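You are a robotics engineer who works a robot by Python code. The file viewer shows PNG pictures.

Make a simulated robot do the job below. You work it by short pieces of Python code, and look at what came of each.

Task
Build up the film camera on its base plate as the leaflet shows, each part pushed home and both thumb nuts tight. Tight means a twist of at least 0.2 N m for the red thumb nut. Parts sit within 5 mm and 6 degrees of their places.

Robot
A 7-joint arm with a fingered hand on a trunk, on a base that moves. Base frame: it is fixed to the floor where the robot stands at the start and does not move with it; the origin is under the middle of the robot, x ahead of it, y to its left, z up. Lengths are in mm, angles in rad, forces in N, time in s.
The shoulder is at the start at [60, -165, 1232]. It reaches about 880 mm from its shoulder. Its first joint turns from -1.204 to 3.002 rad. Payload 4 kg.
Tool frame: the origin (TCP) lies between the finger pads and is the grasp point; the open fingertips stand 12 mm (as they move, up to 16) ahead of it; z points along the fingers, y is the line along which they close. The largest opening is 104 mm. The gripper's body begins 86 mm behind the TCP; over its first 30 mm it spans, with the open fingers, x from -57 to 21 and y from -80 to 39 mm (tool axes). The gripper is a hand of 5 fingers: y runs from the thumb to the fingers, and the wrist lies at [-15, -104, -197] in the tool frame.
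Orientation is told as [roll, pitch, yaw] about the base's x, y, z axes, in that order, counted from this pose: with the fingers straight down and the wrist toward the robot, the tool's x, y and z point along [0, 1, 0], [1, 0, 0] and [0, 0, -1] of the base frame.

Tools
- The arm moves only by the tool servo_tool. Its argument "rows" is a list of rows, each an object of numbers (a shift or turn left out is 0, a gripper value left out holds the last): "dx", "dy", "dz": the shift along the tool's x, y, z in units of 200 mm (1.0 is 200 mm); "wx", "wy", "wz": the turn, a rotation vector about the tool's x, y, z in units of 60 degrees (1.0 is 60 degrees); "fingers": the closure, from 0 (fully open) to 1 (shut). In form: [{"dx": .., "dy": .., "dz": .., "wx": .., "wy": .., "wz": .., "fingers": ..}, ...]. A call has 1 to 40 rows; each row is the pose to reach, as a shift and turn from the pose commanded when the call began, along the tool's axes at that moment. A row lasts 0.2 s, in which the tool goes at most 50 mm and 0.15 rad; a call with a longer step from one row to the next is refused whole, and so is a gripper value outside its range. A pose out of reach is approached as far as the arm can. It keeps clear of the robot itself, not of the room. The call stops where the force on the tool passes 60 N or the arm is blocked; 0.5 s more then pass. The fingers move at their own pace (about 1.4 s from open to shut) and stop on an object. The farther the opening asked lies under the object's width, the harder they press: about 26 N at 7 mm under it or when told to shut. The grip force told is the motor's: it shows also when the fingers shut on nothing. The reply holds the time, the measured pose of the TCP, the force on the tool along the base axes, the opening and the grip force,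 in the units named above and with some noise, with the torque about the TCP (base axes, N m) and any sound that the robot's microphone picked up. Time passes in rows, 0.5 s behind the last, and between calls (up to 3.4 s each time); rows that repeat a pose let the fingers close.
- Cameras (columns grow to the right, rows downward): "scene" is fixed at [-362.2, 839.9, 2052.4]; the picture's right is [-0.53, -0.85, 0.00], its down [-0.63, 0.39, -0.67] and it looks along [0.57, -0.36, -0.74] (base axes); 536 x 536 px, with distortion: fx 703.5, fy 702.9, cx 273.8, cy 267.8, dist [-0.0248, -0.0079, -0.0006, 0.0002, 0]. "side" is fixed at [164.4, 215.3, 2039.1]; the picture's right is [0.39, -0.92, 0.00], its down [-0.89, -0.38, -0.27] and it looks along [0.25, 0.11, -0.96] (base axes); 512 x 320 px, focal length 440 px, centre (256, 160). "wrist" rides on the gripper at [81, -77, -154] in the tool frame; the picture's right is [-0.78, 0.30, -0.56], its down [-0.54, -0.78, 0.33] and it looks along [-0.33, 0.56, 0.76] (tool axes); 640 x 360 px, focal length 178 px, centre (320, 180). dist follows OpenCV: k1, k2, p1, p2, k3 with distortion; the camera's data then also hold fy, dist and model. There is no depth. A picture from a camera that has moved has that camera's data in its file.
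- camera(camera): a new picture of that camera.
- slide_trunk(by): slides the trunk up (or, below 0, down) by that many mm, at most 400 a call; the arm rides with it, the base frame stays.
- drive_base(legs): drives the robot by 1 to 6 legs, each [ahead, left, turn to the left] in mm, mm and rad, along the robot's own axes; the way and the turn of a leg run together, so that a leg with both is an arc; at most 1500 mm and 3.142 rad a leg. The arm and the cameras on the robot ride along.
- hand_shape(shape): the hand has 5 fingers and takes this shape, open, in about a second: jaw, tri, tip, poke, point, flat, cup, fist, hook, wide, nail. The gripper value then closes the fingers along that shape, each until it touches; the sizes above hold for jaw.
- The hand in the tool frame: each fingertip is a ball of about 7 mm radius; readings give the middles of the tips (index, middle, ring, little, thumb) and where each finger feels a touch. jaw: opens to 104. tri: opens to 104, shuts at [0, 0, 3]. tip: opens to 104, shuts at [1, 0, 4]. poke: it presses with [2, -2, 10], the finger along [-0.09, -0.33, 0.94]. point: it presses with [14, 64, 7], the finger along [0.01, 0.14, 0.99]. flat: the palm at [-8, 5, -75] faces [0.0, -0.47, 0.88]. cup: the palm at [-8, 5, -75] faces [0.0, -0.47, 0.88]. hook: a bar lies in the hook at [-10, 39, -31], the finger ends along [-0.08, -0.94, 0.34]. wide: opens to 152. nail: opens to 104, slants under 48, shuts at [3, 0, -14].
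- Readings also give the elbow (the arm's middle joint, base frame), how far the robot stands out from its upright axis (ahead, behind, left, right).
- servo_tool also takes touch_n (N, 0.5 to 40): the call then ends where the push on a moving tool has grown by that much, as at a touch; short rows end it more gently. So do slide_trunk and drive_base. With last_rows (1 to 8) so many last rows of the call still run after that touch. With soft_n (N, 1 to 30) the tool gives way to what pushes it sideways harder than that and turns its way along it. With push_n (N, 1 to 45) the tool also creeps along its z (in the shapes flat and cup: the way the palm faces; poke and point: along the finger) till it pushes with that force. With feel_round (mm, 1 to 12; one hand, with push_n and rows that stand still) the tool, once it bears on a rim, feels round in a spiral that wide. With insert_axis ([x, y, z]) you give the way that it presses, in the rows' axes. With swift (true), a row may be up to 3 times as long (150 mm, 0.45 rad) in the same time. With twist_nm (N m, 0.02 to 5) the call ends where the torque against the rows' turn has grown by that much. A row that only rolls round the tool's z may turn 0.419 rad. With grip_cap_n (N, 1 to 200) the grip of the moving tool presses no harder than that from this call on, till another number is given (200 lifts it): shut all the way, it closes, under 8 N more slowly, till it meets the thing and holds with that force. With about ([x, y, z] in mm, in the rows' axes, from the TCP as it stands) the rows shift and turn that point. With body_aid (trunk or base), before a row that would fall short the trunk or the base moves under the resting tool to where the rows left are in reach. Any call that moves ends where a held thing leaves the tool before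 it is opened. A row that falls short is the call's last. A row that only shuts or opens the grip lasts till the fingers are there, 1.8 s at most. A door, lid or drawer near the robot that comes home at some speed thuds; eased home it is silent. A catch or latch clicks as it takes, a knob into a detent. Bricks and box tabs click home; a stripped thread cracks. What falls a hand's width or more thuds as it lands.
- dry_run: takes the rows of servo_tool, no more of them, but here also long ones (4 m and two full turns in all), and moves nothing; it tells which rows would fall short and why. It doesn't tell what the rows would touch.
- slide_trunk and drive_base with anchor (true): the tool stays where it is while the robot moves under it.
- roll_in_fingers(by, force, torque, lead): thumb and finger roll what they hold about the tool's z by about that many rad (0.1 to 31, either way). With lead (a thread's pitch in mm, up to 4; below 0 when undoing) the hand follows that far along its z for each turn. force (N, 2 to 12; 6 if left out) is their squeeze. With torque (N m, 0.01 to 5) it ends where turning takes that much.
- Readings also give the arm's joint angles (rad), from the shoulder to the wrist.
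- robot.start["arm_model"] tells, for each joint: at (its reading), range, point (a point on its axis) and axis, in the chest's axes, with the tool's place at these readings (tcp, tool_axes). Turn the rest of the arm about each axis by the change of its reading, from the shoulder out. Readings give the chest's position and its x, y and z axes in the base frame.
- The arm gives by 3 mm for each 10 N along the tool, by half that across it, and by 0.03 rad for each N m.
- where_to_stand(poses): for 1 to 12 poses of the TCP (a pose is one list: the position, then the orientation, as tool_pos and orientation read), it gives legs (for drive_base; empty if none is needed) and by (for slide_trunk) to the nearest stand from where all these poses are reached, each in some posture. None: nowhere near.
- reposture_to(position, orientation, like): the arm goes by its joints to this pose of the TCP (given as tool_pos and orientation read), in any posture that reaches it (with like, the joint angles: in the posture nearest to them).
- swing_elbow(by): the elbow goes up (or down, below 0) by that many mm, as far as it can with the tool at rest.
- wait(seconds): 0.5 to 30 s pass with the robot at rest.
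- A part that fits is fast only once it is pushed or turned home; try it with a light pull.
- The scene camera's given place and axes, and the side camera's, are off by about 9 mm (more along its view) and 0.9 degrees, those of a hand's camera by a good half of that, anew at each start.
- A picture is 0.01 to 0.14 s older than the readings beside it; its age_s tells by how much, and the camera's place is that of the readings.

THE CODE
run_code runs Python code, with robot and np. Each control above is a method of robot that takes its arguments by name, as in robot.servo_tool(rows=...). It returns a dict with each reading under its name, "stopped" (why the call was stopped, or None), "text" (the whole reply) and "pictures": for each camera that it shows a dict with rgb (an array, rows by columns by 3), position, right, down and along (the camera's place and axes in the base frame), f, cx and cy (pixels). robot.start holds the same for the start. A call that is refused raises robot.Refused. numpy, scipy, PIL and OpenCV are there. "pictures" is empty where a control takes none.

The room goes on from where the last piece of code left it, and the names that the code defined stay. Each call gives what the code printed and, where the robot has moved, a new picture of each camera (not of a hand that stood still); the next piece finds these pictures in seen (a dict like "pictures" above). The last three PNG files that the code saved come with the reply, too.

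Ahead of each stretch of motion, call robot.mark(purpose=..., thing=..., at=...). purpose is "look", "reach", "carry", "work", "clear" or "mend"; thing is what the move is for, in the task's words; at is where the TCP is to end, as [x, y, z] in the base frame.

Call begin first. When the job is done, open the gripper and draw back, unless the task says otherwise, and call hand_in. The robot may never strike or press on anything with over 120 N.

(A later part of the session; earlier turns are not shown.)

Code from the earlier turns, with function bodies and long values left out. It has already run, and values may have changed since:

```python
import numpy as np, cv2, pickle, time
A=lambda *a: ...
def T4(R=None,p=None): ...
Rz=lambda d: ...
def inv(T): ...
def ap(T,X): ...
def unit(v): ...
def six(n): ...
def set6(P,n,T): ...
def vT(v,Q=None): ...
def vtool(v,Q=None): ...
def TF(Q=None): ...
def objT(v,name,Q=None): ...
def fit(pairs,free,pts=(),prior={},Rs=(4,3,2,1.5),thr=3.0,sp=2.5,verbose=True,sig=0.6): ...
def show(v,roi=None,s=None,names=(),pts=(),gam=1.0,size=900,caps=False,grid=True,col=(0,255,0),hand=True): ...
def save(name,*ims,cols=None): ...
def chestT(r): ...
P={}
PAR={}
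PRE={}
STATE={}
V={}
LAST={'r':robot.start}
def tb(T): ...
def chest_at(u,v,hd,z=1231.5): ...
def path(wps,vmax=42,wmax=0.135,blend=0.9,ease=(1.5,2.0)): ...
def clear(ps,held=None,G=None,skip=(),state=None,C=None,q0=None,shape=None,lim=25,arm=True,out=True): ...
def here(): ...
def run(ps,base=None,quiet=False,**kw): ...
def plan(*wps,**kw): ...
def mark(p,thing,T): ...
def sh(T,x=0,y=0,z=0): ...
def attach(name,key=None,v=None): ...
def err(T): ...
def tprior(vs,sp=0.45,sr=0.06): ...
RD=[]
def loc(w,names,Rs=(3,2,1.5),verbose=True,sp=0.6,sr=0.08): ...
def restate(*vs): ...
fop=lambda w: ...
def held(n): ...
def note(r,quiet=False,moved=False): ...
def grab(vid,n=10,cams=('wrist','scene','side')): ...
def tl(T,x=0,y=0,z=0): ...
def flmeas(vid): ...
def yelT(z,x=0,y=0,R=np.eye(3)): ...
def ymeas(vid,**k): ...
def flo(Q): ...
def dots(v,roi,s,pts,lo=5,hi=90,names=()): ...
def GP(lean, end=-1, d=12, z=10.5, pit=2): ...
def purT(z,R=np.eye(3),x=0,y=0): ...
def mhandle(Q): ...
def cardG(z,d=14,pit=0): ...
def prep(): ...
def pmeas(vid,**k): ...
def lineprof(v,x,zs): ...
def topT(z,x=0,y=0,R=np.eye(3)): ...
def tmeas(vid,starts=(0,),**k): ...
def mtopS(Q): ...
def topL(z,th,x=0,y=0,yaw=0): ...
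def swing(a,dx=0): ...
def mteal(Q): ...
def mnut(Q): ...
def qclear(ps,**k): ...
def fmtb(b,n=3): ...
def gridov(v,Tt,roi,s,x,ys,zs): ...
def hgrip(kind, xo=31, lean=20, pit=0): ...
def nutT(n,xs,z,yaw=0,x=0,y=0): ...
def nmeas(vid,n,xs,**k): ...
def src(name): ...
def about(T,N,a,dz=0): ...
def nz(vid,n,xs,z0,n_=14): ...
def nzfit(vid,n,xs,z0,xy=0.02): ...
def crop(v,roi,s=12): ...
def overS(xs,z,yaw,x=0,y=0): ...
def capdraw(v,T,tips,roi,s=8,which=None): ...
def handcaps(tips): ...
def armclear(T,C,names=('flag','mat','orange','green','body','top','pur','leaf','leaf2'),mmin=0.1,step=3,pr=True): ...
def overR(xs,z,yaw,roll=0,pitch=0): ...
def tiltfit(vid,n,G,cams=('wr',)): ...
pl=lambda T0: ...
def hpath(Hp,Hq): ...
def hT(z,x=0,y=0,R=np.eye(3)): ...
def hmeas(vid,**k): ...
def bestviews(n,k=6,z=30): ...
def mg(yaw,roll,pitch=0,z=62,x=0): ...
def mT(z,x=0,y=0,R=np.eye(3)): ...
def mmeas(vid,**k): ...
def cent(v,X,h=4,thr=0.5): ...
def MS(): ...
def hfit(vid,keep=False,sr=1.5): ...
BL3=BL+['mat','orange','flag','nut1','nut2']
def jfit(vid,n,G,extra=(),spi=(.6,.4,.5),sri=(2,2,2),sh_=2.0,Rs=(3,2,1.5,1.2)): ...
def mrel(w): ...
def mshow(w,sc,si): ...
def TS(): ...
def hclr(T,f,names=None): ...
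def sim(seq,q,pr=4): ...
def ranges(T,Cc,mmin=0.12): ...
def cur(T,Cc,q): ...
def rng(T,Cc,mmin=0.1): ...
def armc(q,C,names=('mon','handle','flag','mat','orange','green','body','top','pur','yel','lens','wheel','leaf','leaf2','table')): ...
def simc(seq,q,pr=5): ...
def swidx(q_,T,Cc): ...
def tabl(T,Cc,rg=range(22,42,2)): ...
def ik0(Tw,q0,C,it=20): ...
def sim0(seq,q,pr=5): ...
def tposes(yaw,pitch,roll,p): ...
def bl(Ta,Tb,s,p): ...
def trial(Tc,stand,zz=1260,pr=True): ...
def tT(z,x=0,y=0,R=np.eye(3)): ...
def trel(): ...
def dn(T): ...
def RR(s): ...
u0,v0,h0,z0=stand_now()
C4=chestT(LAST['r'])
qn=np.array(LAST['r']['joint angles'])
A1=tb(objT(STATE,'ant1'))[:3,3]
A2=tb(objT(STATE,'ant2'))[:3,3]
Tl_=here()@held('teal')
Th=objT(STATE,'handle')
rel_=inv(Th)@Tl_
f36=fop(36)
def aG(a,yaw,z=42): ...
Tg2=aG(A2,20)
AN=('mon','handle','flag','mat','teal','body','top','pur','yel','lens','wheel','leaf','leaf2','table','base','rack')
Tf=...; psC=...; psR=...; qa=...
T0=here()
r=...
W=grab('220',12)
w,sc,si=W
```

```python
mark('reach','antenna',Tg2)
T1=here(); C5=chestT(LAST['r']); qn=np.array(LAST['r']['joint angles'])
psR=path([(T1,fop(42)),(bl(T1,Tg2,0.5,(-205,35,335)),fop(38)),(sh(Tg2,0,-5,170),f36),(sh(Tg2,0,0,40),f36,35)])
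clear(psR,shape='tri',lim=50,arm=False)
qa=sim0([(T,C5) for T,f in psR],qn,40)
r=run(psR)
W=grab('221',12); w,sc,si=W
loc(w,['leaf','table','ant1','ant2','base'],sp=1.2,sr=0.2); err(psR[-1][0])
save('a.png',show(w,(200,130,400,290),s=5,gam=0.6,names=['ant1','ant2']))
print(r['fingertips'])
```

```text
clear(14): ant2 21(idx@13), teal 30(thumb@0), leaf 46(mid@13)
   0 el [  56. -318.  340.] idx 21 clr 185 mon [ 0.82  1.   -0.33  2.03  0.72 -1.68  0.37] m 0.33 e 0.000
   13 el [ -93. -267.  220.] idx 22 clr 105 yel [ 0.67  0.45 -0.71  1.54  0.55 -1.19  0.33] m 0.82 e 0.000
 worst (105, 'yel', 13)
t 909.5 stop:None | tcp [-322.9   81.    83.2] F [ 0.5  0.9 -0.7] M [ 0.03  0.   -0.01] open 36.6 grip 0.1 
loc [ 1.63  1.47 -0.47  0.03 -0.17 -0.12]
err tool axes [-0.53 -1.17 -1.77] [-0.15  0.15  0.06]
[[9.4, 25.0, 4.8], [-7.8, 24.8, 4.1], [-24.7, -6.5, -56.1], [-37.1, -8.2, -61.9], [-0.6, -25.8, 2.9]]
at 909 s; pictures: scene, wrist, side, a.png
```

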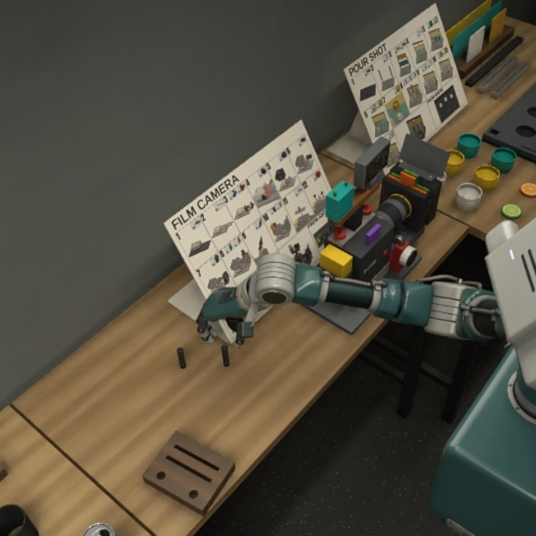

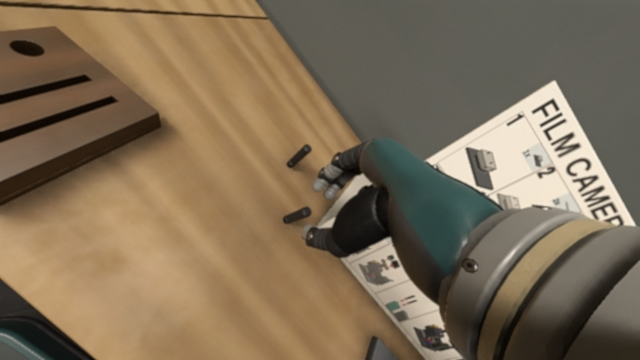

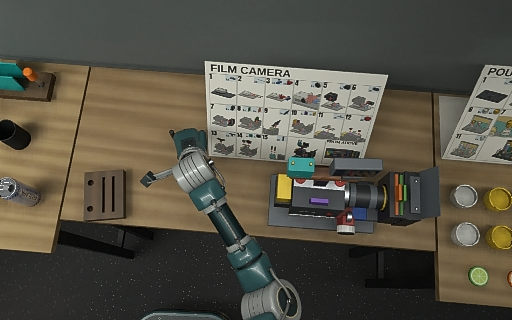

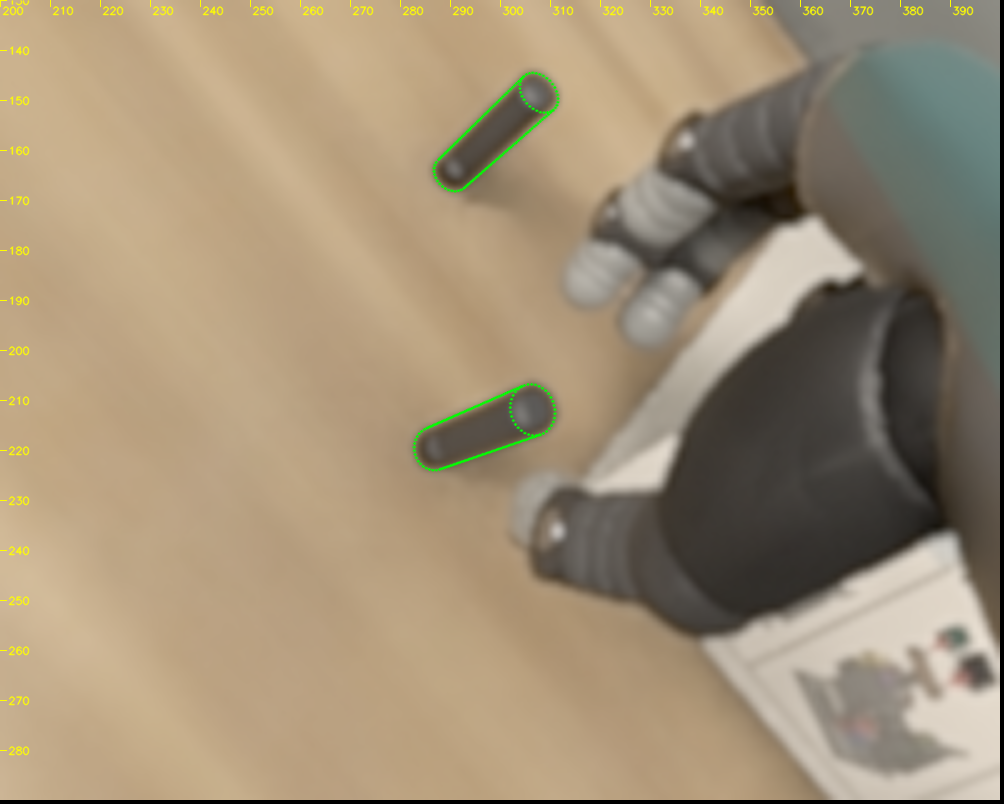

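```python
def aG(a,yaw,z=42): return tl(tposes(yaw,0,0,(a[0],a[1],z)),-0.2,-1.0,0)
Tg2=aG(A2,20)
ps=plan((sh(Tg2,0,0,20),fop(30),10),(Tg2,fop(24),8))
r=run(ps)
W=grab('222',12); w,sc,si=W
loc(w,['leaf','table','ant1','ant2','base'],sp=1.2,sr=0.2); err(Tg2)
print(np.round((inv(here())@objT(STATE,'ant2'))[:3,3],2)); print(r['fingertips'])
save('a.png',show(w,(270,160,370,260),s=8,gam=0.6,names=['ant2'],pts=[ap(here(),A(*p)) for p in np.array(r['fingertips'])[[0,1,4]]]))
```

```text
t 911.2 stop:None | tcp [-327.5   84.5   42.2] F [-0.4  0.6 -0.2] M [ 0.    0.01 -0.03] open 25.0 grip 0.1 
loc [ 0.38  1.07  0.31 -0.04 -0.16 -0.01]
err tool axes [0.44 1.96 0.53] [ 0.23 -0.01 -0.02]
[-0.23 -0.8  41.47]
[[9.1, 19.7, 3.0], [-8.6, 20.0, 3.7], [-24.7, -6.5, -56.1], [-36.2, -7.3, -62.4], [-0.4, -20.7, 3.5]]
at 911 s; pictures: scene, wrist, side, a.png
```

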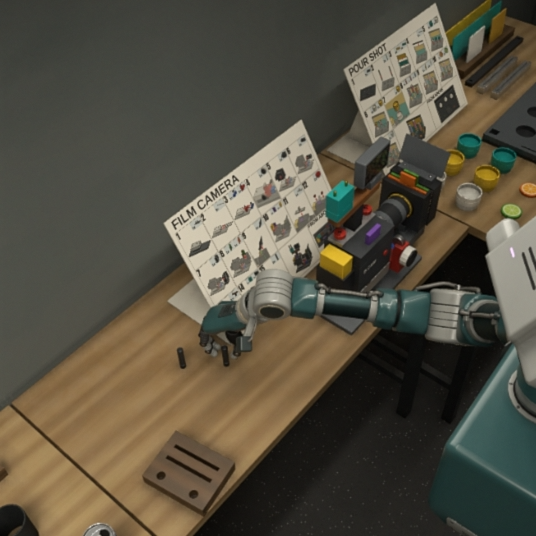

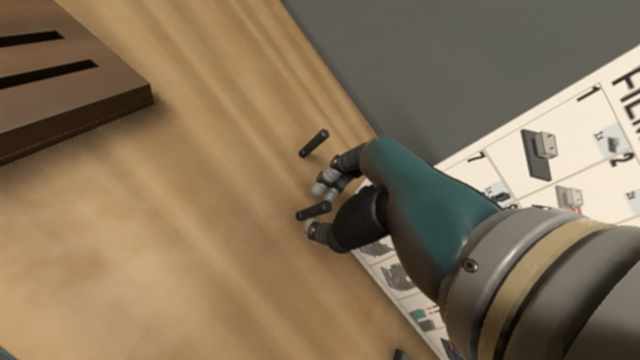

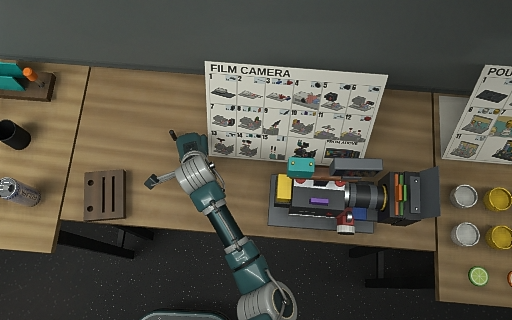

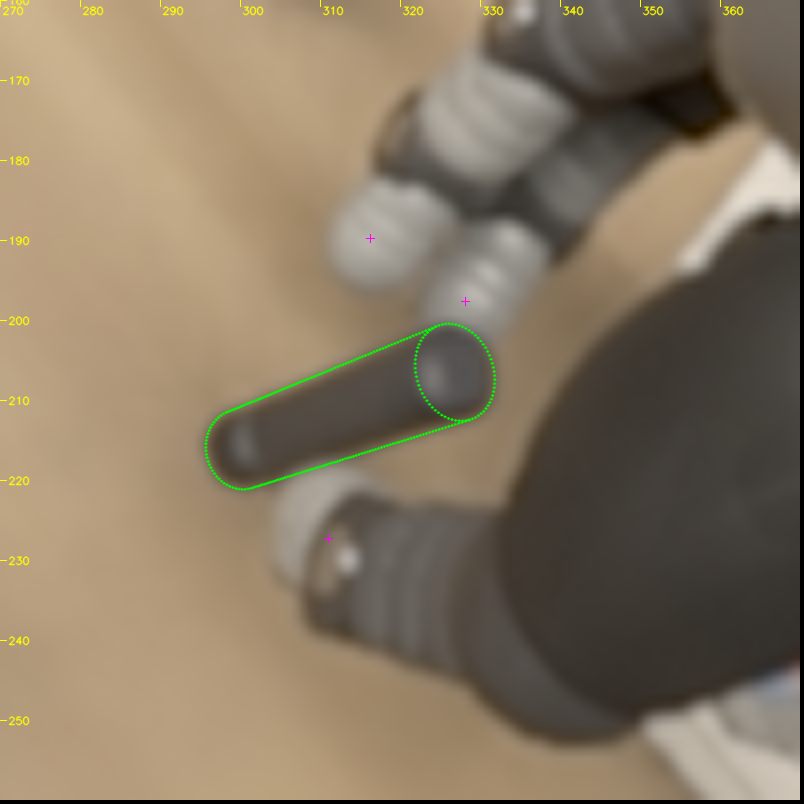

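```python
T0=here(); T1=tl(T0,-0.2,-1.8,0)
r=run([(T1,fop(20)),(T1,fop(16)),(T1,fop(12)),(T1,1.0),(T1,1.0),(T1,1.0)],grip_cap_n=10)
print(r['fingertips'])
W=grab('223',12); w,sc,si=W
loc(w,['leaf','table','ant1','base'],sp=0.8,sr=0.15)
attach('ant2'); Ga=held('ant2').copy(); print(np.round(Ga,2))
save('a.png',show(w,(270,160,370,260),s=8,gam=0.6,names=['ant2']),show(sc,(200,320,250,375),s=14,gam=0.6,names=['ant2']))
```

```text
t 914.1 stop:None | tcp [-325.3   83.    40.9] F [-0.6 -0.2  0.8] M [0.01 0.01 0.03] open 8.6 grip 7.6 {'mean force': [0.21, -0.03, 0.17], 'touch': [[4.9, 8.2, 3.0], [-4.2, 7.4, 3.5], None, None, [1.1, -2.3, 3.2]]}
[[8.7, 12.8, 4.6], [-9.3, 8.3, 3.0], [-25.7, -7.3, -62.7], [-36.3, -6.8, -67.6], [0.6, -7.6, 2.4]]
loc [ 0.53  0.61 -0.61  0.12 -0.06 -0.01]
[[-0.94 -0.34  0.   -0.11]
 [-0.34  0.94 -0.01  1.62]
 [ 0.   -0.01 -1.   41.81]
 [ 0.    0.    0.    1.  ]]
at 914 s; pictures: scene, wrist, side, a.png
```

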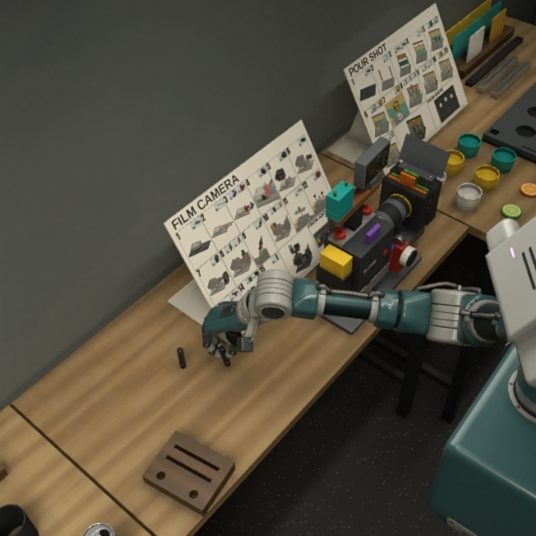

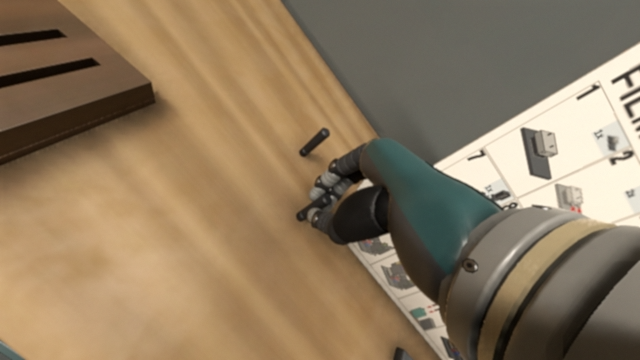

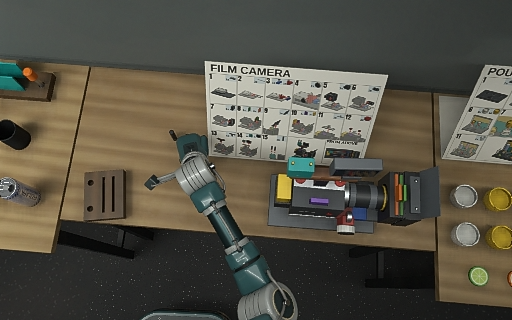

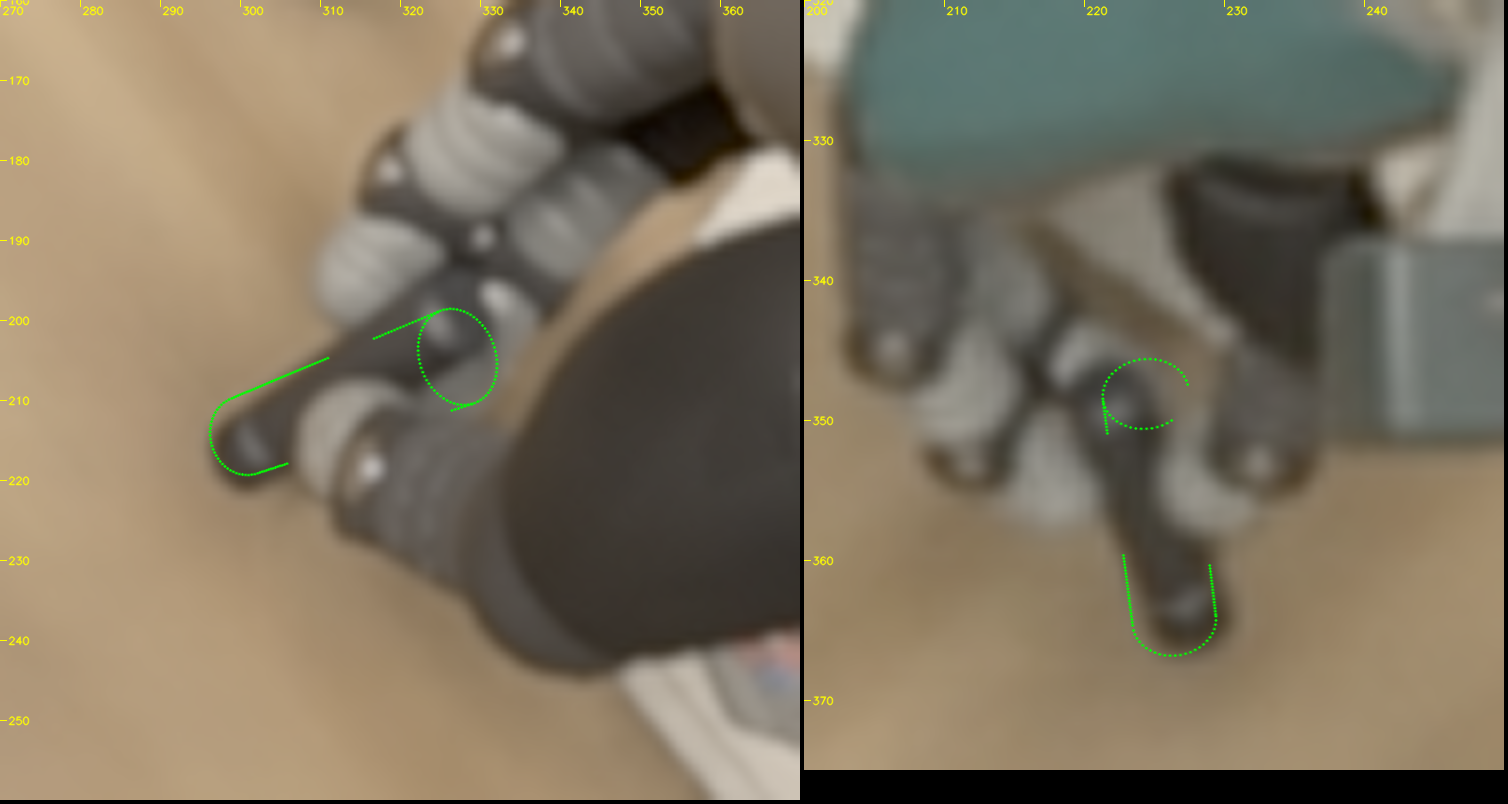

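```python
def antG(b,t):
    "antenna pose in the tool from its foot b and a point t on its axis"
    z=unit(A(*t)-A(*b)); x=unit(A(-1,0,0)-z*(A(-1,0,0)@z)); return T4(np.c_[x,np.cross(z,x),z],b)
def afit(vid,n,G,names,sp=0.8,sr=0.15,spi=(2,2,1),sri=(5,5,0.01),Rs=(3,2,1.5,1.2),cams=(0,1,2)):
    w,sc,si=[V[c+vid] for c in ('wr','sc','si')]; key=n+'J'+vid
    PRE[key]=G.copy(); set6(P,key,np.eye(4)); PAR[key]='tool'; STATE[n]=key; restate(w,sc,si)
    pr=tprior([w],sp,sr); pr.update({k:(0,(tuple(spi)+tuple(sri))[i]) for i,k in enumerate(six(key))})
    fit([(w,list(names)+[n])]+[(v,[n]) for i,v in ((1,sc),(2,si)) if i in cams],list(pr),prior=pr,Rs=Rs,sp=1.2,verbose=False)
    if w['r'].get('ri')==len(RD)-1: LAST['T']=vtool(w)
    G=held(n); print('loc',np.round([P[k] for k in six('t'+w['id'])],2),'foot',np.round(G[:3,3],2),'axis',np.round(G[:3,2],3),'at tips',np.round((G[:3,3]+G[:3,2]*(3-G[2,3])/G[2,2])[:2],2)); return G.copy()
print([ (v['id'],v['cam']) for v in W])
Ga=afit('223','ant2',antG((-0.3,-0.8,41),(1.2,4.2,3)),['leaf','table','ant1','base'])
save('a.png',show(w,(280,170,360,250),s=10,gam=0.6,names=['ant2'],hand=False),show(sc,(200,320,250,375),s=14,gam=0.6,names=['ant2'],hand=False))
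```

```text
[('223', 'wrist'), ('223', 'scene'), ('223', 'side')]
loc [ 0.57  0.57 -0.73  0.13 -0.07  0.  ] foot [-1.19 -1.   41.41] axis [ 0.06  0.14 -0.99] at tips [1.07 4.41]
at 914 s; pictures: a.png
```

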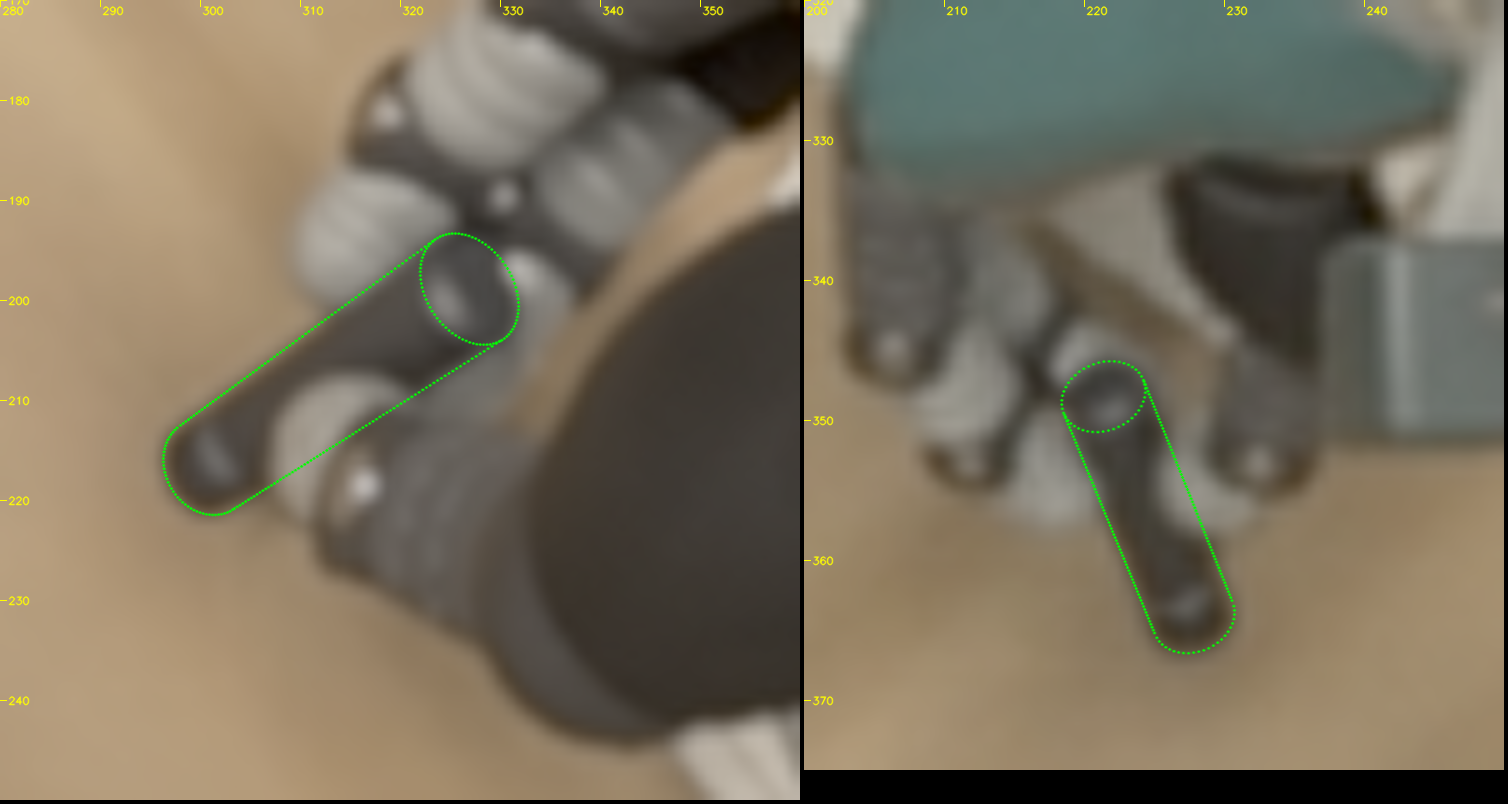

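```python
Tt=objT(STATE,'teal'); set6(P,'tealS',tb(Tt)); PAR['tealS']='tab'; STATE['teal']='tealS'
vs=[V[k] for k in ('wr220','sc220','sc221','si221','sc222','si222','sc223','si223')]
for v in vs: v['state']['teal']='tealS'
k6=six('tealS'); pr={k:(P[k],2 if i<3 else 1.5) for i,k in enumerate(k6)}; pr.update(tprior([V['wr220']],1.0,0.2))
fit([(V['wr220'],['teal','leaf','table']+list(BL3))]+[(v,['teal']) for v in vs[1:]],list(pr),prior=pr,Rs=(2,1.5,1.2),sp=1.5)
Tt=objT(STATE,'teal'); print(np.round(tb(Tt),3))
for s in (1,-1): print(np.round(ap(tb(Tt),A(17.96*s,0,63.26)),2))
save('a.png',show(V['sc223'],'teal',s=14,gam=0.6,names=['teal']),show(V['si223'],'teal',s=14,gam=0.6,names=['teal']),show(V['wr220'],'teal',s=9,gam=0.6,names=['teal']))
save('b.png',show(V['sc223'],'teal',s=14,gam=0.6),show(V['si223'],'teal',s=14,gam=0.6),show(V['wr220'],'teal',s=9,gam=0.6))
```

```text
n 4525 med|e| 0.27 tealS.x=-54.66(0.21) tealS.y=12.23(0.15) tealS.z=264.77(0.25) tealS.rx=-1.09(0.15) tealS.ry=0.55(0.21) tealS.rz=1.57(0.19) t220.x=-0.79(0.11) t220.y=1.36(0.09) t220.z=0.24(0.09) t220.rx=0.09(0.02) t220.ry=0.11(0.02) t220.rz=-0.22(0.02)
[[  1.    -0.03   0.01 -54.66]
 [  0.03   1.     0.02  12.23]
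 [ -0.01  -0.02   1.   264.77]
 [  0.     0.     0.     1.  ]]
[-36.12  13.93 327.83]
[-72.02  12.95 328.19]
at 914 s; pictures: a.png, b.png
```

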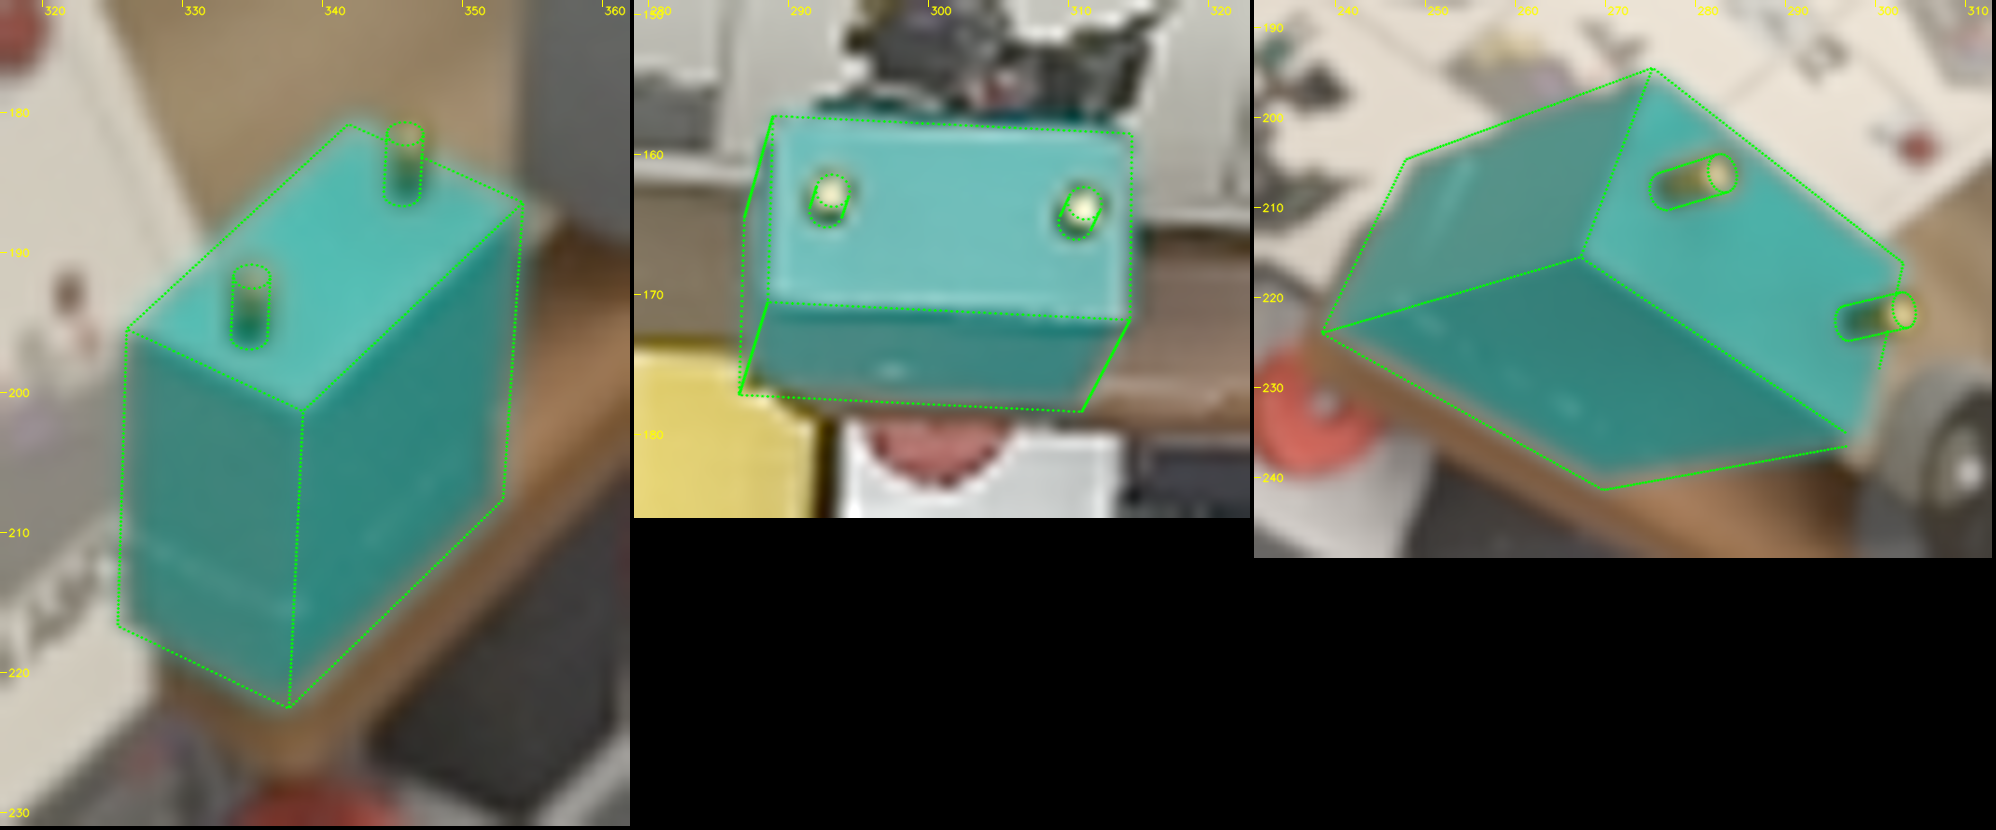

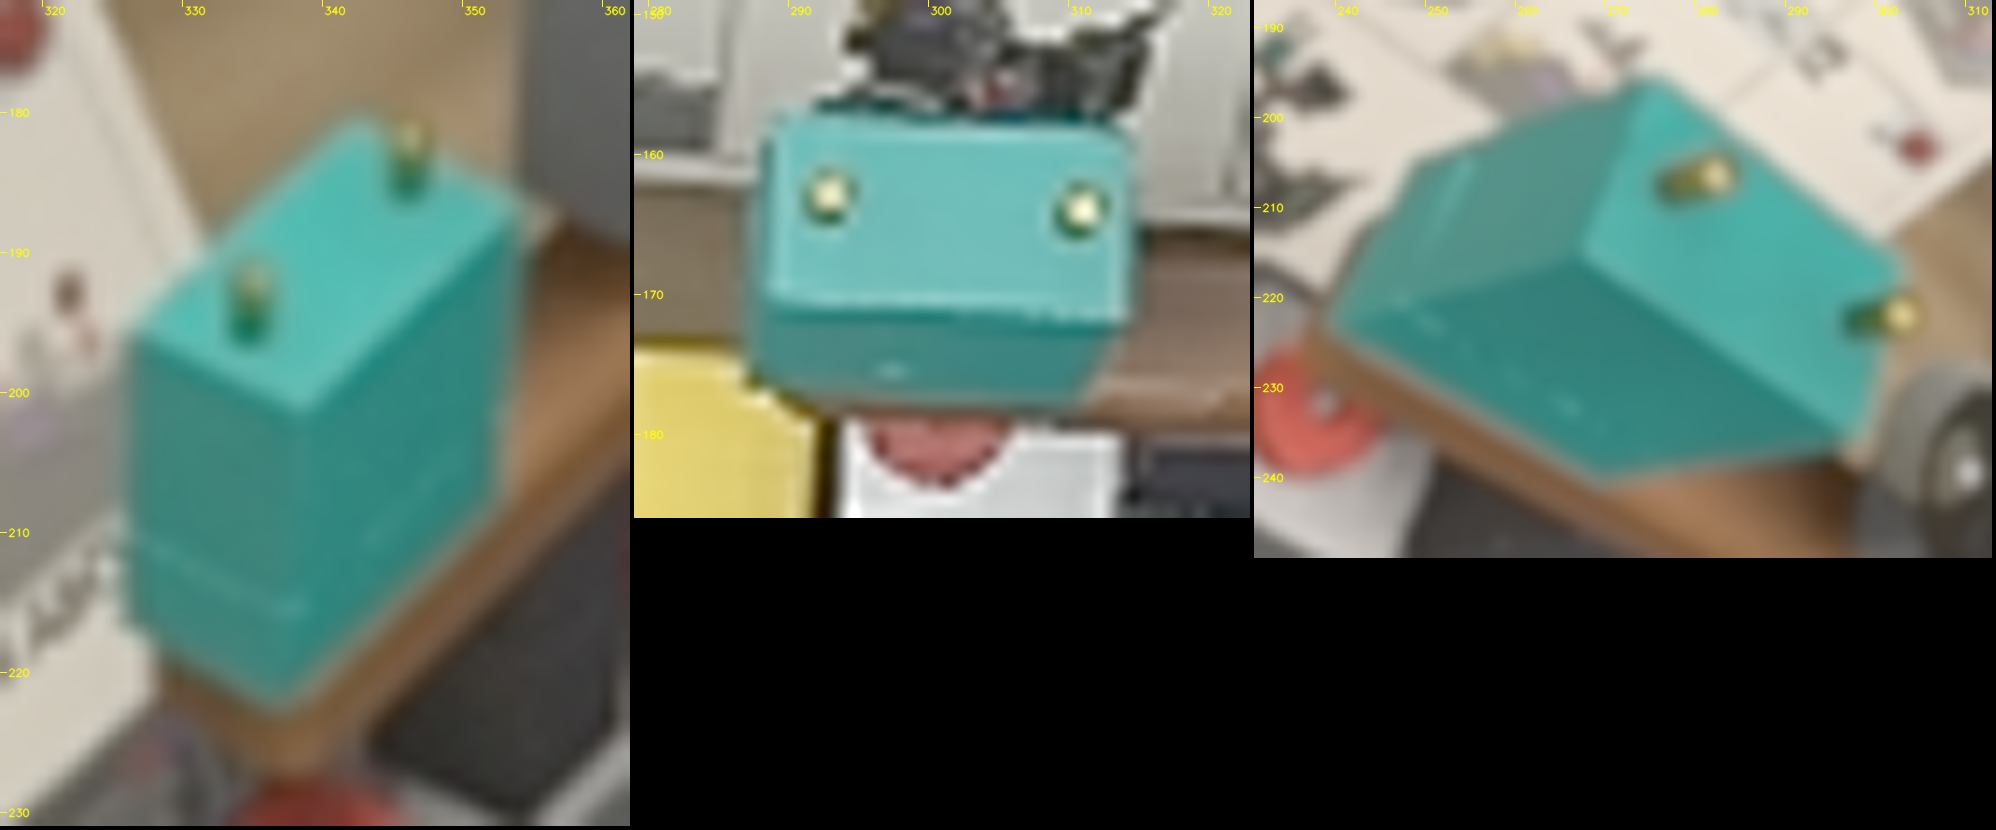

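```python
def pinP(s): return ap(tb(objT(STATE,'teal')),A(17.96*s,0,63.26))
def aT(pin,G,z,x=0,y=0,R=np.eye(3),yaw=20): return TF()@T4(R@Rz(yaw),A(*pin)+A(x,y,z))@inv(G)
pf=pinP(1); T0=here(); Tpre=aT(pf,Ga,15)
print(np.round(tb(Tpre),2))
mark('carry','antenna',aT(pf,Ga,-10))
psC=plan((sh(T0,0,0,14),1.0,7),(sh(T0,0,-3,150),1.0),(bl(T0,Tpre,0.7,(-225,38,385)),1.0),(sh(Tpre,-30,0,18),1.0,35),(Tpre,1.0,16))
clear(psC,held='ant2',G=Ga,shape='tri',lim=50,arm=False)
qb=sim0([(T,chestT(LAST['r'])) for T,f in psC],np.array(LAST['r']['joint angles']),40)
r=run(psC); print(r['fingertips'])
W=grab('224',12); w,sc,si=W
Ga=afit('224','ant2',Ga,['leaf','table','teal']+list(BL3),sp=1.2,sr=0.2)
def arel(n,pin):
    T=tb(here()@held(n)); return np.round(T[:3,3]-pin,2),np.round(np.degrees(T[:2,2]),2)
print(arel('ant2',pf))
save('a.png',show(w,(255,170,355,260),s=9,gam=0.6,names=['ant2','teal']),show(sc,(320,140,370,205),s=12,gam=0.6,names=['ant2','teal'],hand=False))
```

```text
[[ -0.94  -0.33  -0.1  -33.34]
 [ -0.34   0.93   0.11   9.85]
 [  0.06   0.14  -0.99 383.98]
 [  0.     0.     0.     1.  ]]
clear(20): table* 2(HELD@0), teal* 15(HELD@19), table 32(idx@0), leaf 34(lit@0), mon* 39(HELD@19), leaf* 40(HELD@0), stand* 42(HELD@0), ant1 44(idx@0), teal 46(thumb@19), mon 46(mid@19), stand 47(mid@0)
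   0 el [-101. -276.  212.] idx 22 clr 99 yel [ 0.63  0.43 -0.72  1.47  0.52 -1.1   0.3 ] m 0.84 e 0.000
   19 el [  58. -330.  337.] idx 23 clr 182 mon [ 0.74  1.01  0.01  1.7   1.27 -1.61 -0.08] m 0.40 e 0.000
 worst (99, 'yel', 0)
t 919.0 stop:None | tcp [-34.1   6.5 383.4] F [ 0.7  0.8 -0.2] M [0.03 0.01 0.02] open 6.7 grip 6.6 {'touch': [[4.9, 7.6, 3.3], [-3.9, 6.2, 4.1], None, None, [0.5, -2.0, 2.6]]}
[[9.2, 11.8, 4.3], [-9.0, 8.1, 3.3], [-25.7, -4.2, -65.7], [-37.3, -5.1, -71.3], [0.3, -9.5, 1.9]]
loc [-1.43  1.38  0.35  0.04  0.22 -0.09] foot [-0.34 -1.39 40.64] axis [ 0.04  0.11 -0.99] at tips [1.15 2.87]
(array([-0.62, -2.11, 14.9 ]), array([ 1.75, -1.42]))
at 919 s; pictures: scene, wrist, side, a.png
```

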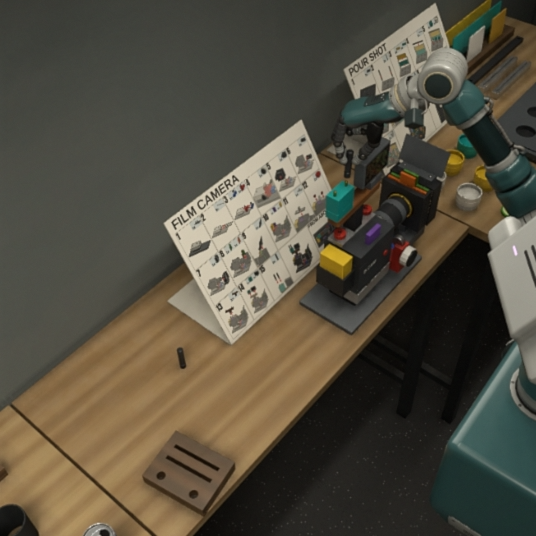

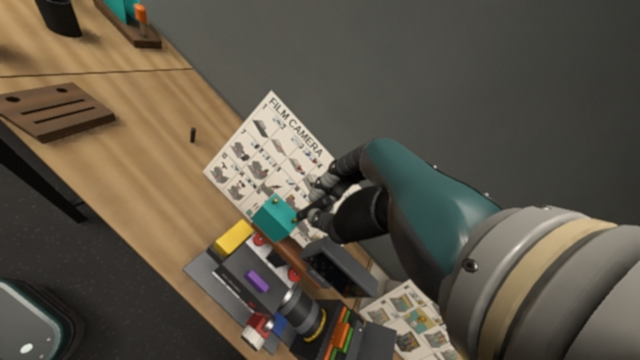

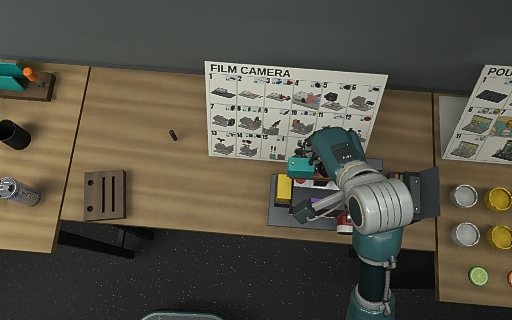

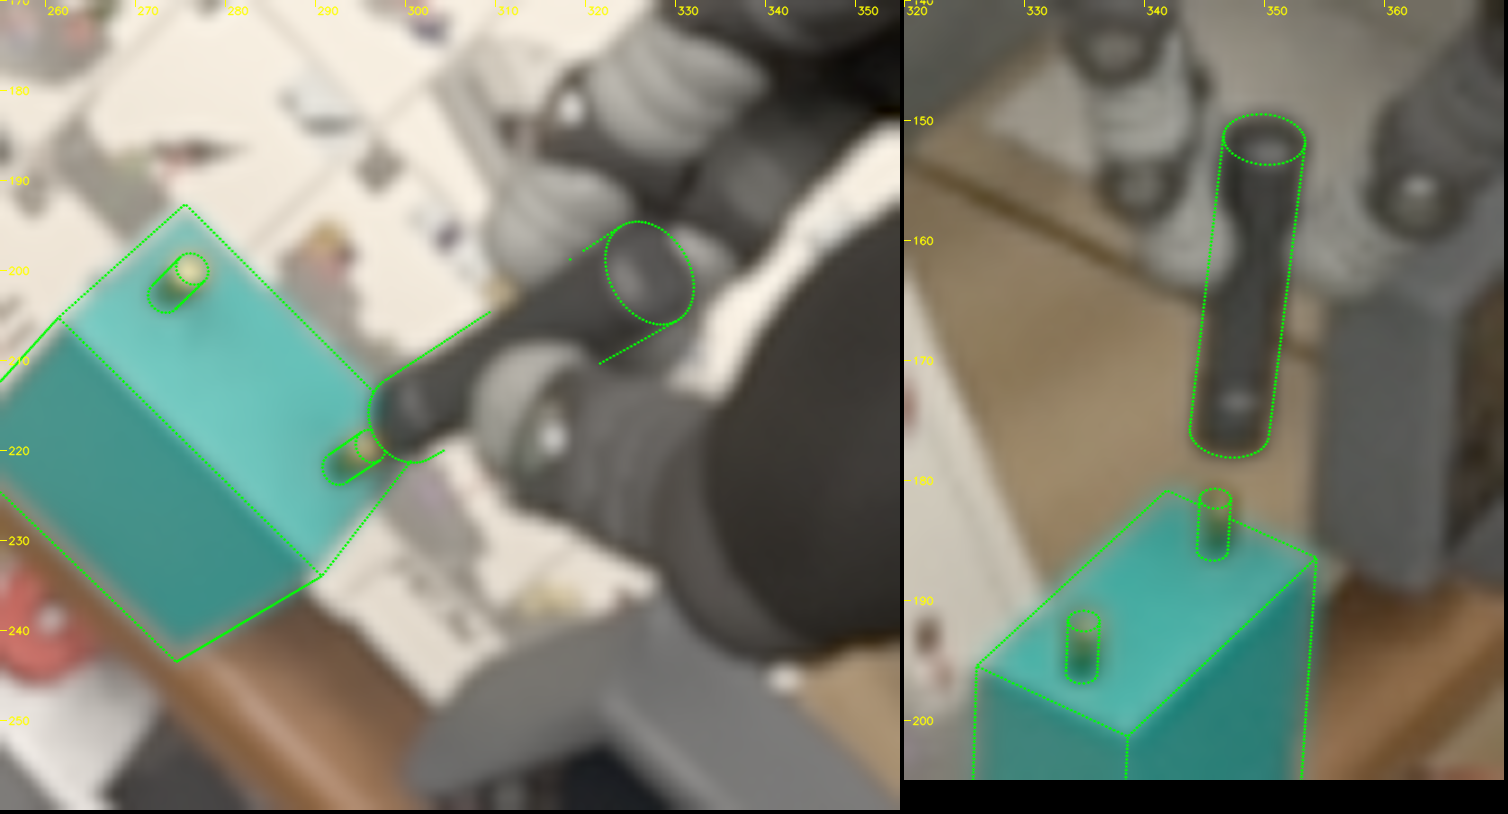

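```python
T1=aT(pf,Ga,3.0)
r=run(plan((T1,1.0,5)))
W=grab('225',16); w,sc,si=W
Ga=afit('225','ant2',Ga,['leaf','table','teal']+list(BL3),sp=1.2,sr=0.2,spi=(1,1,0.5),sri=(2,2,0.01))
print(arel('ant2',pf))
save('a.png',show(w,(265,180,345,250),s=10,gam=0.6,names=['ant2','teal']),show(sc,(325,145,365,200),s=14,gam=0.6,names=['ant2','teal'],hand=False),show(si,(285,140,325,180),s=14,gam=0.6,names=['ant2','teal'],hand=False))
save('b.png',show(w,(265,180,345,250),s=10,gam=0.6),show(sc,(325,145,365,200),s=14,gam=0.6),show(si,(285,140,325,180),s=14,gam=0.6))
for v in W: print(np.round(unit(ap(inv(TF()),vT(v)[:3,3])-pf),2))
```

```text
t 920.2 stop:None | tcp [-34.   11.8 372.2] F [0.5 0.3 0.5] M [-0.   -0.01 -0.03] open 6.7 grip 6.9 {'touch': [[4.8, 7.6, 2.7], [-4.4, 5.9, 3.8], None, None, [0.2, -2.5, 3.1]]}
loc [-1.13  1.03  1.22  0.15  0.14 -0.13] foot [-0.59 -1.46 40.64] axis [ 0.04  0.11 -0.99] at tips [1.1  2.82]
(array([-0.3 ,  0.11,  2.95]), array([-0.11, -0.11]))
[-0.14 -0.52  0.84]
[-0.64 -0.41  0.65]
[-0.1  -0.27  0.96]
at 920 s; pictures: scene, wrist, side, a.png, b.png
```

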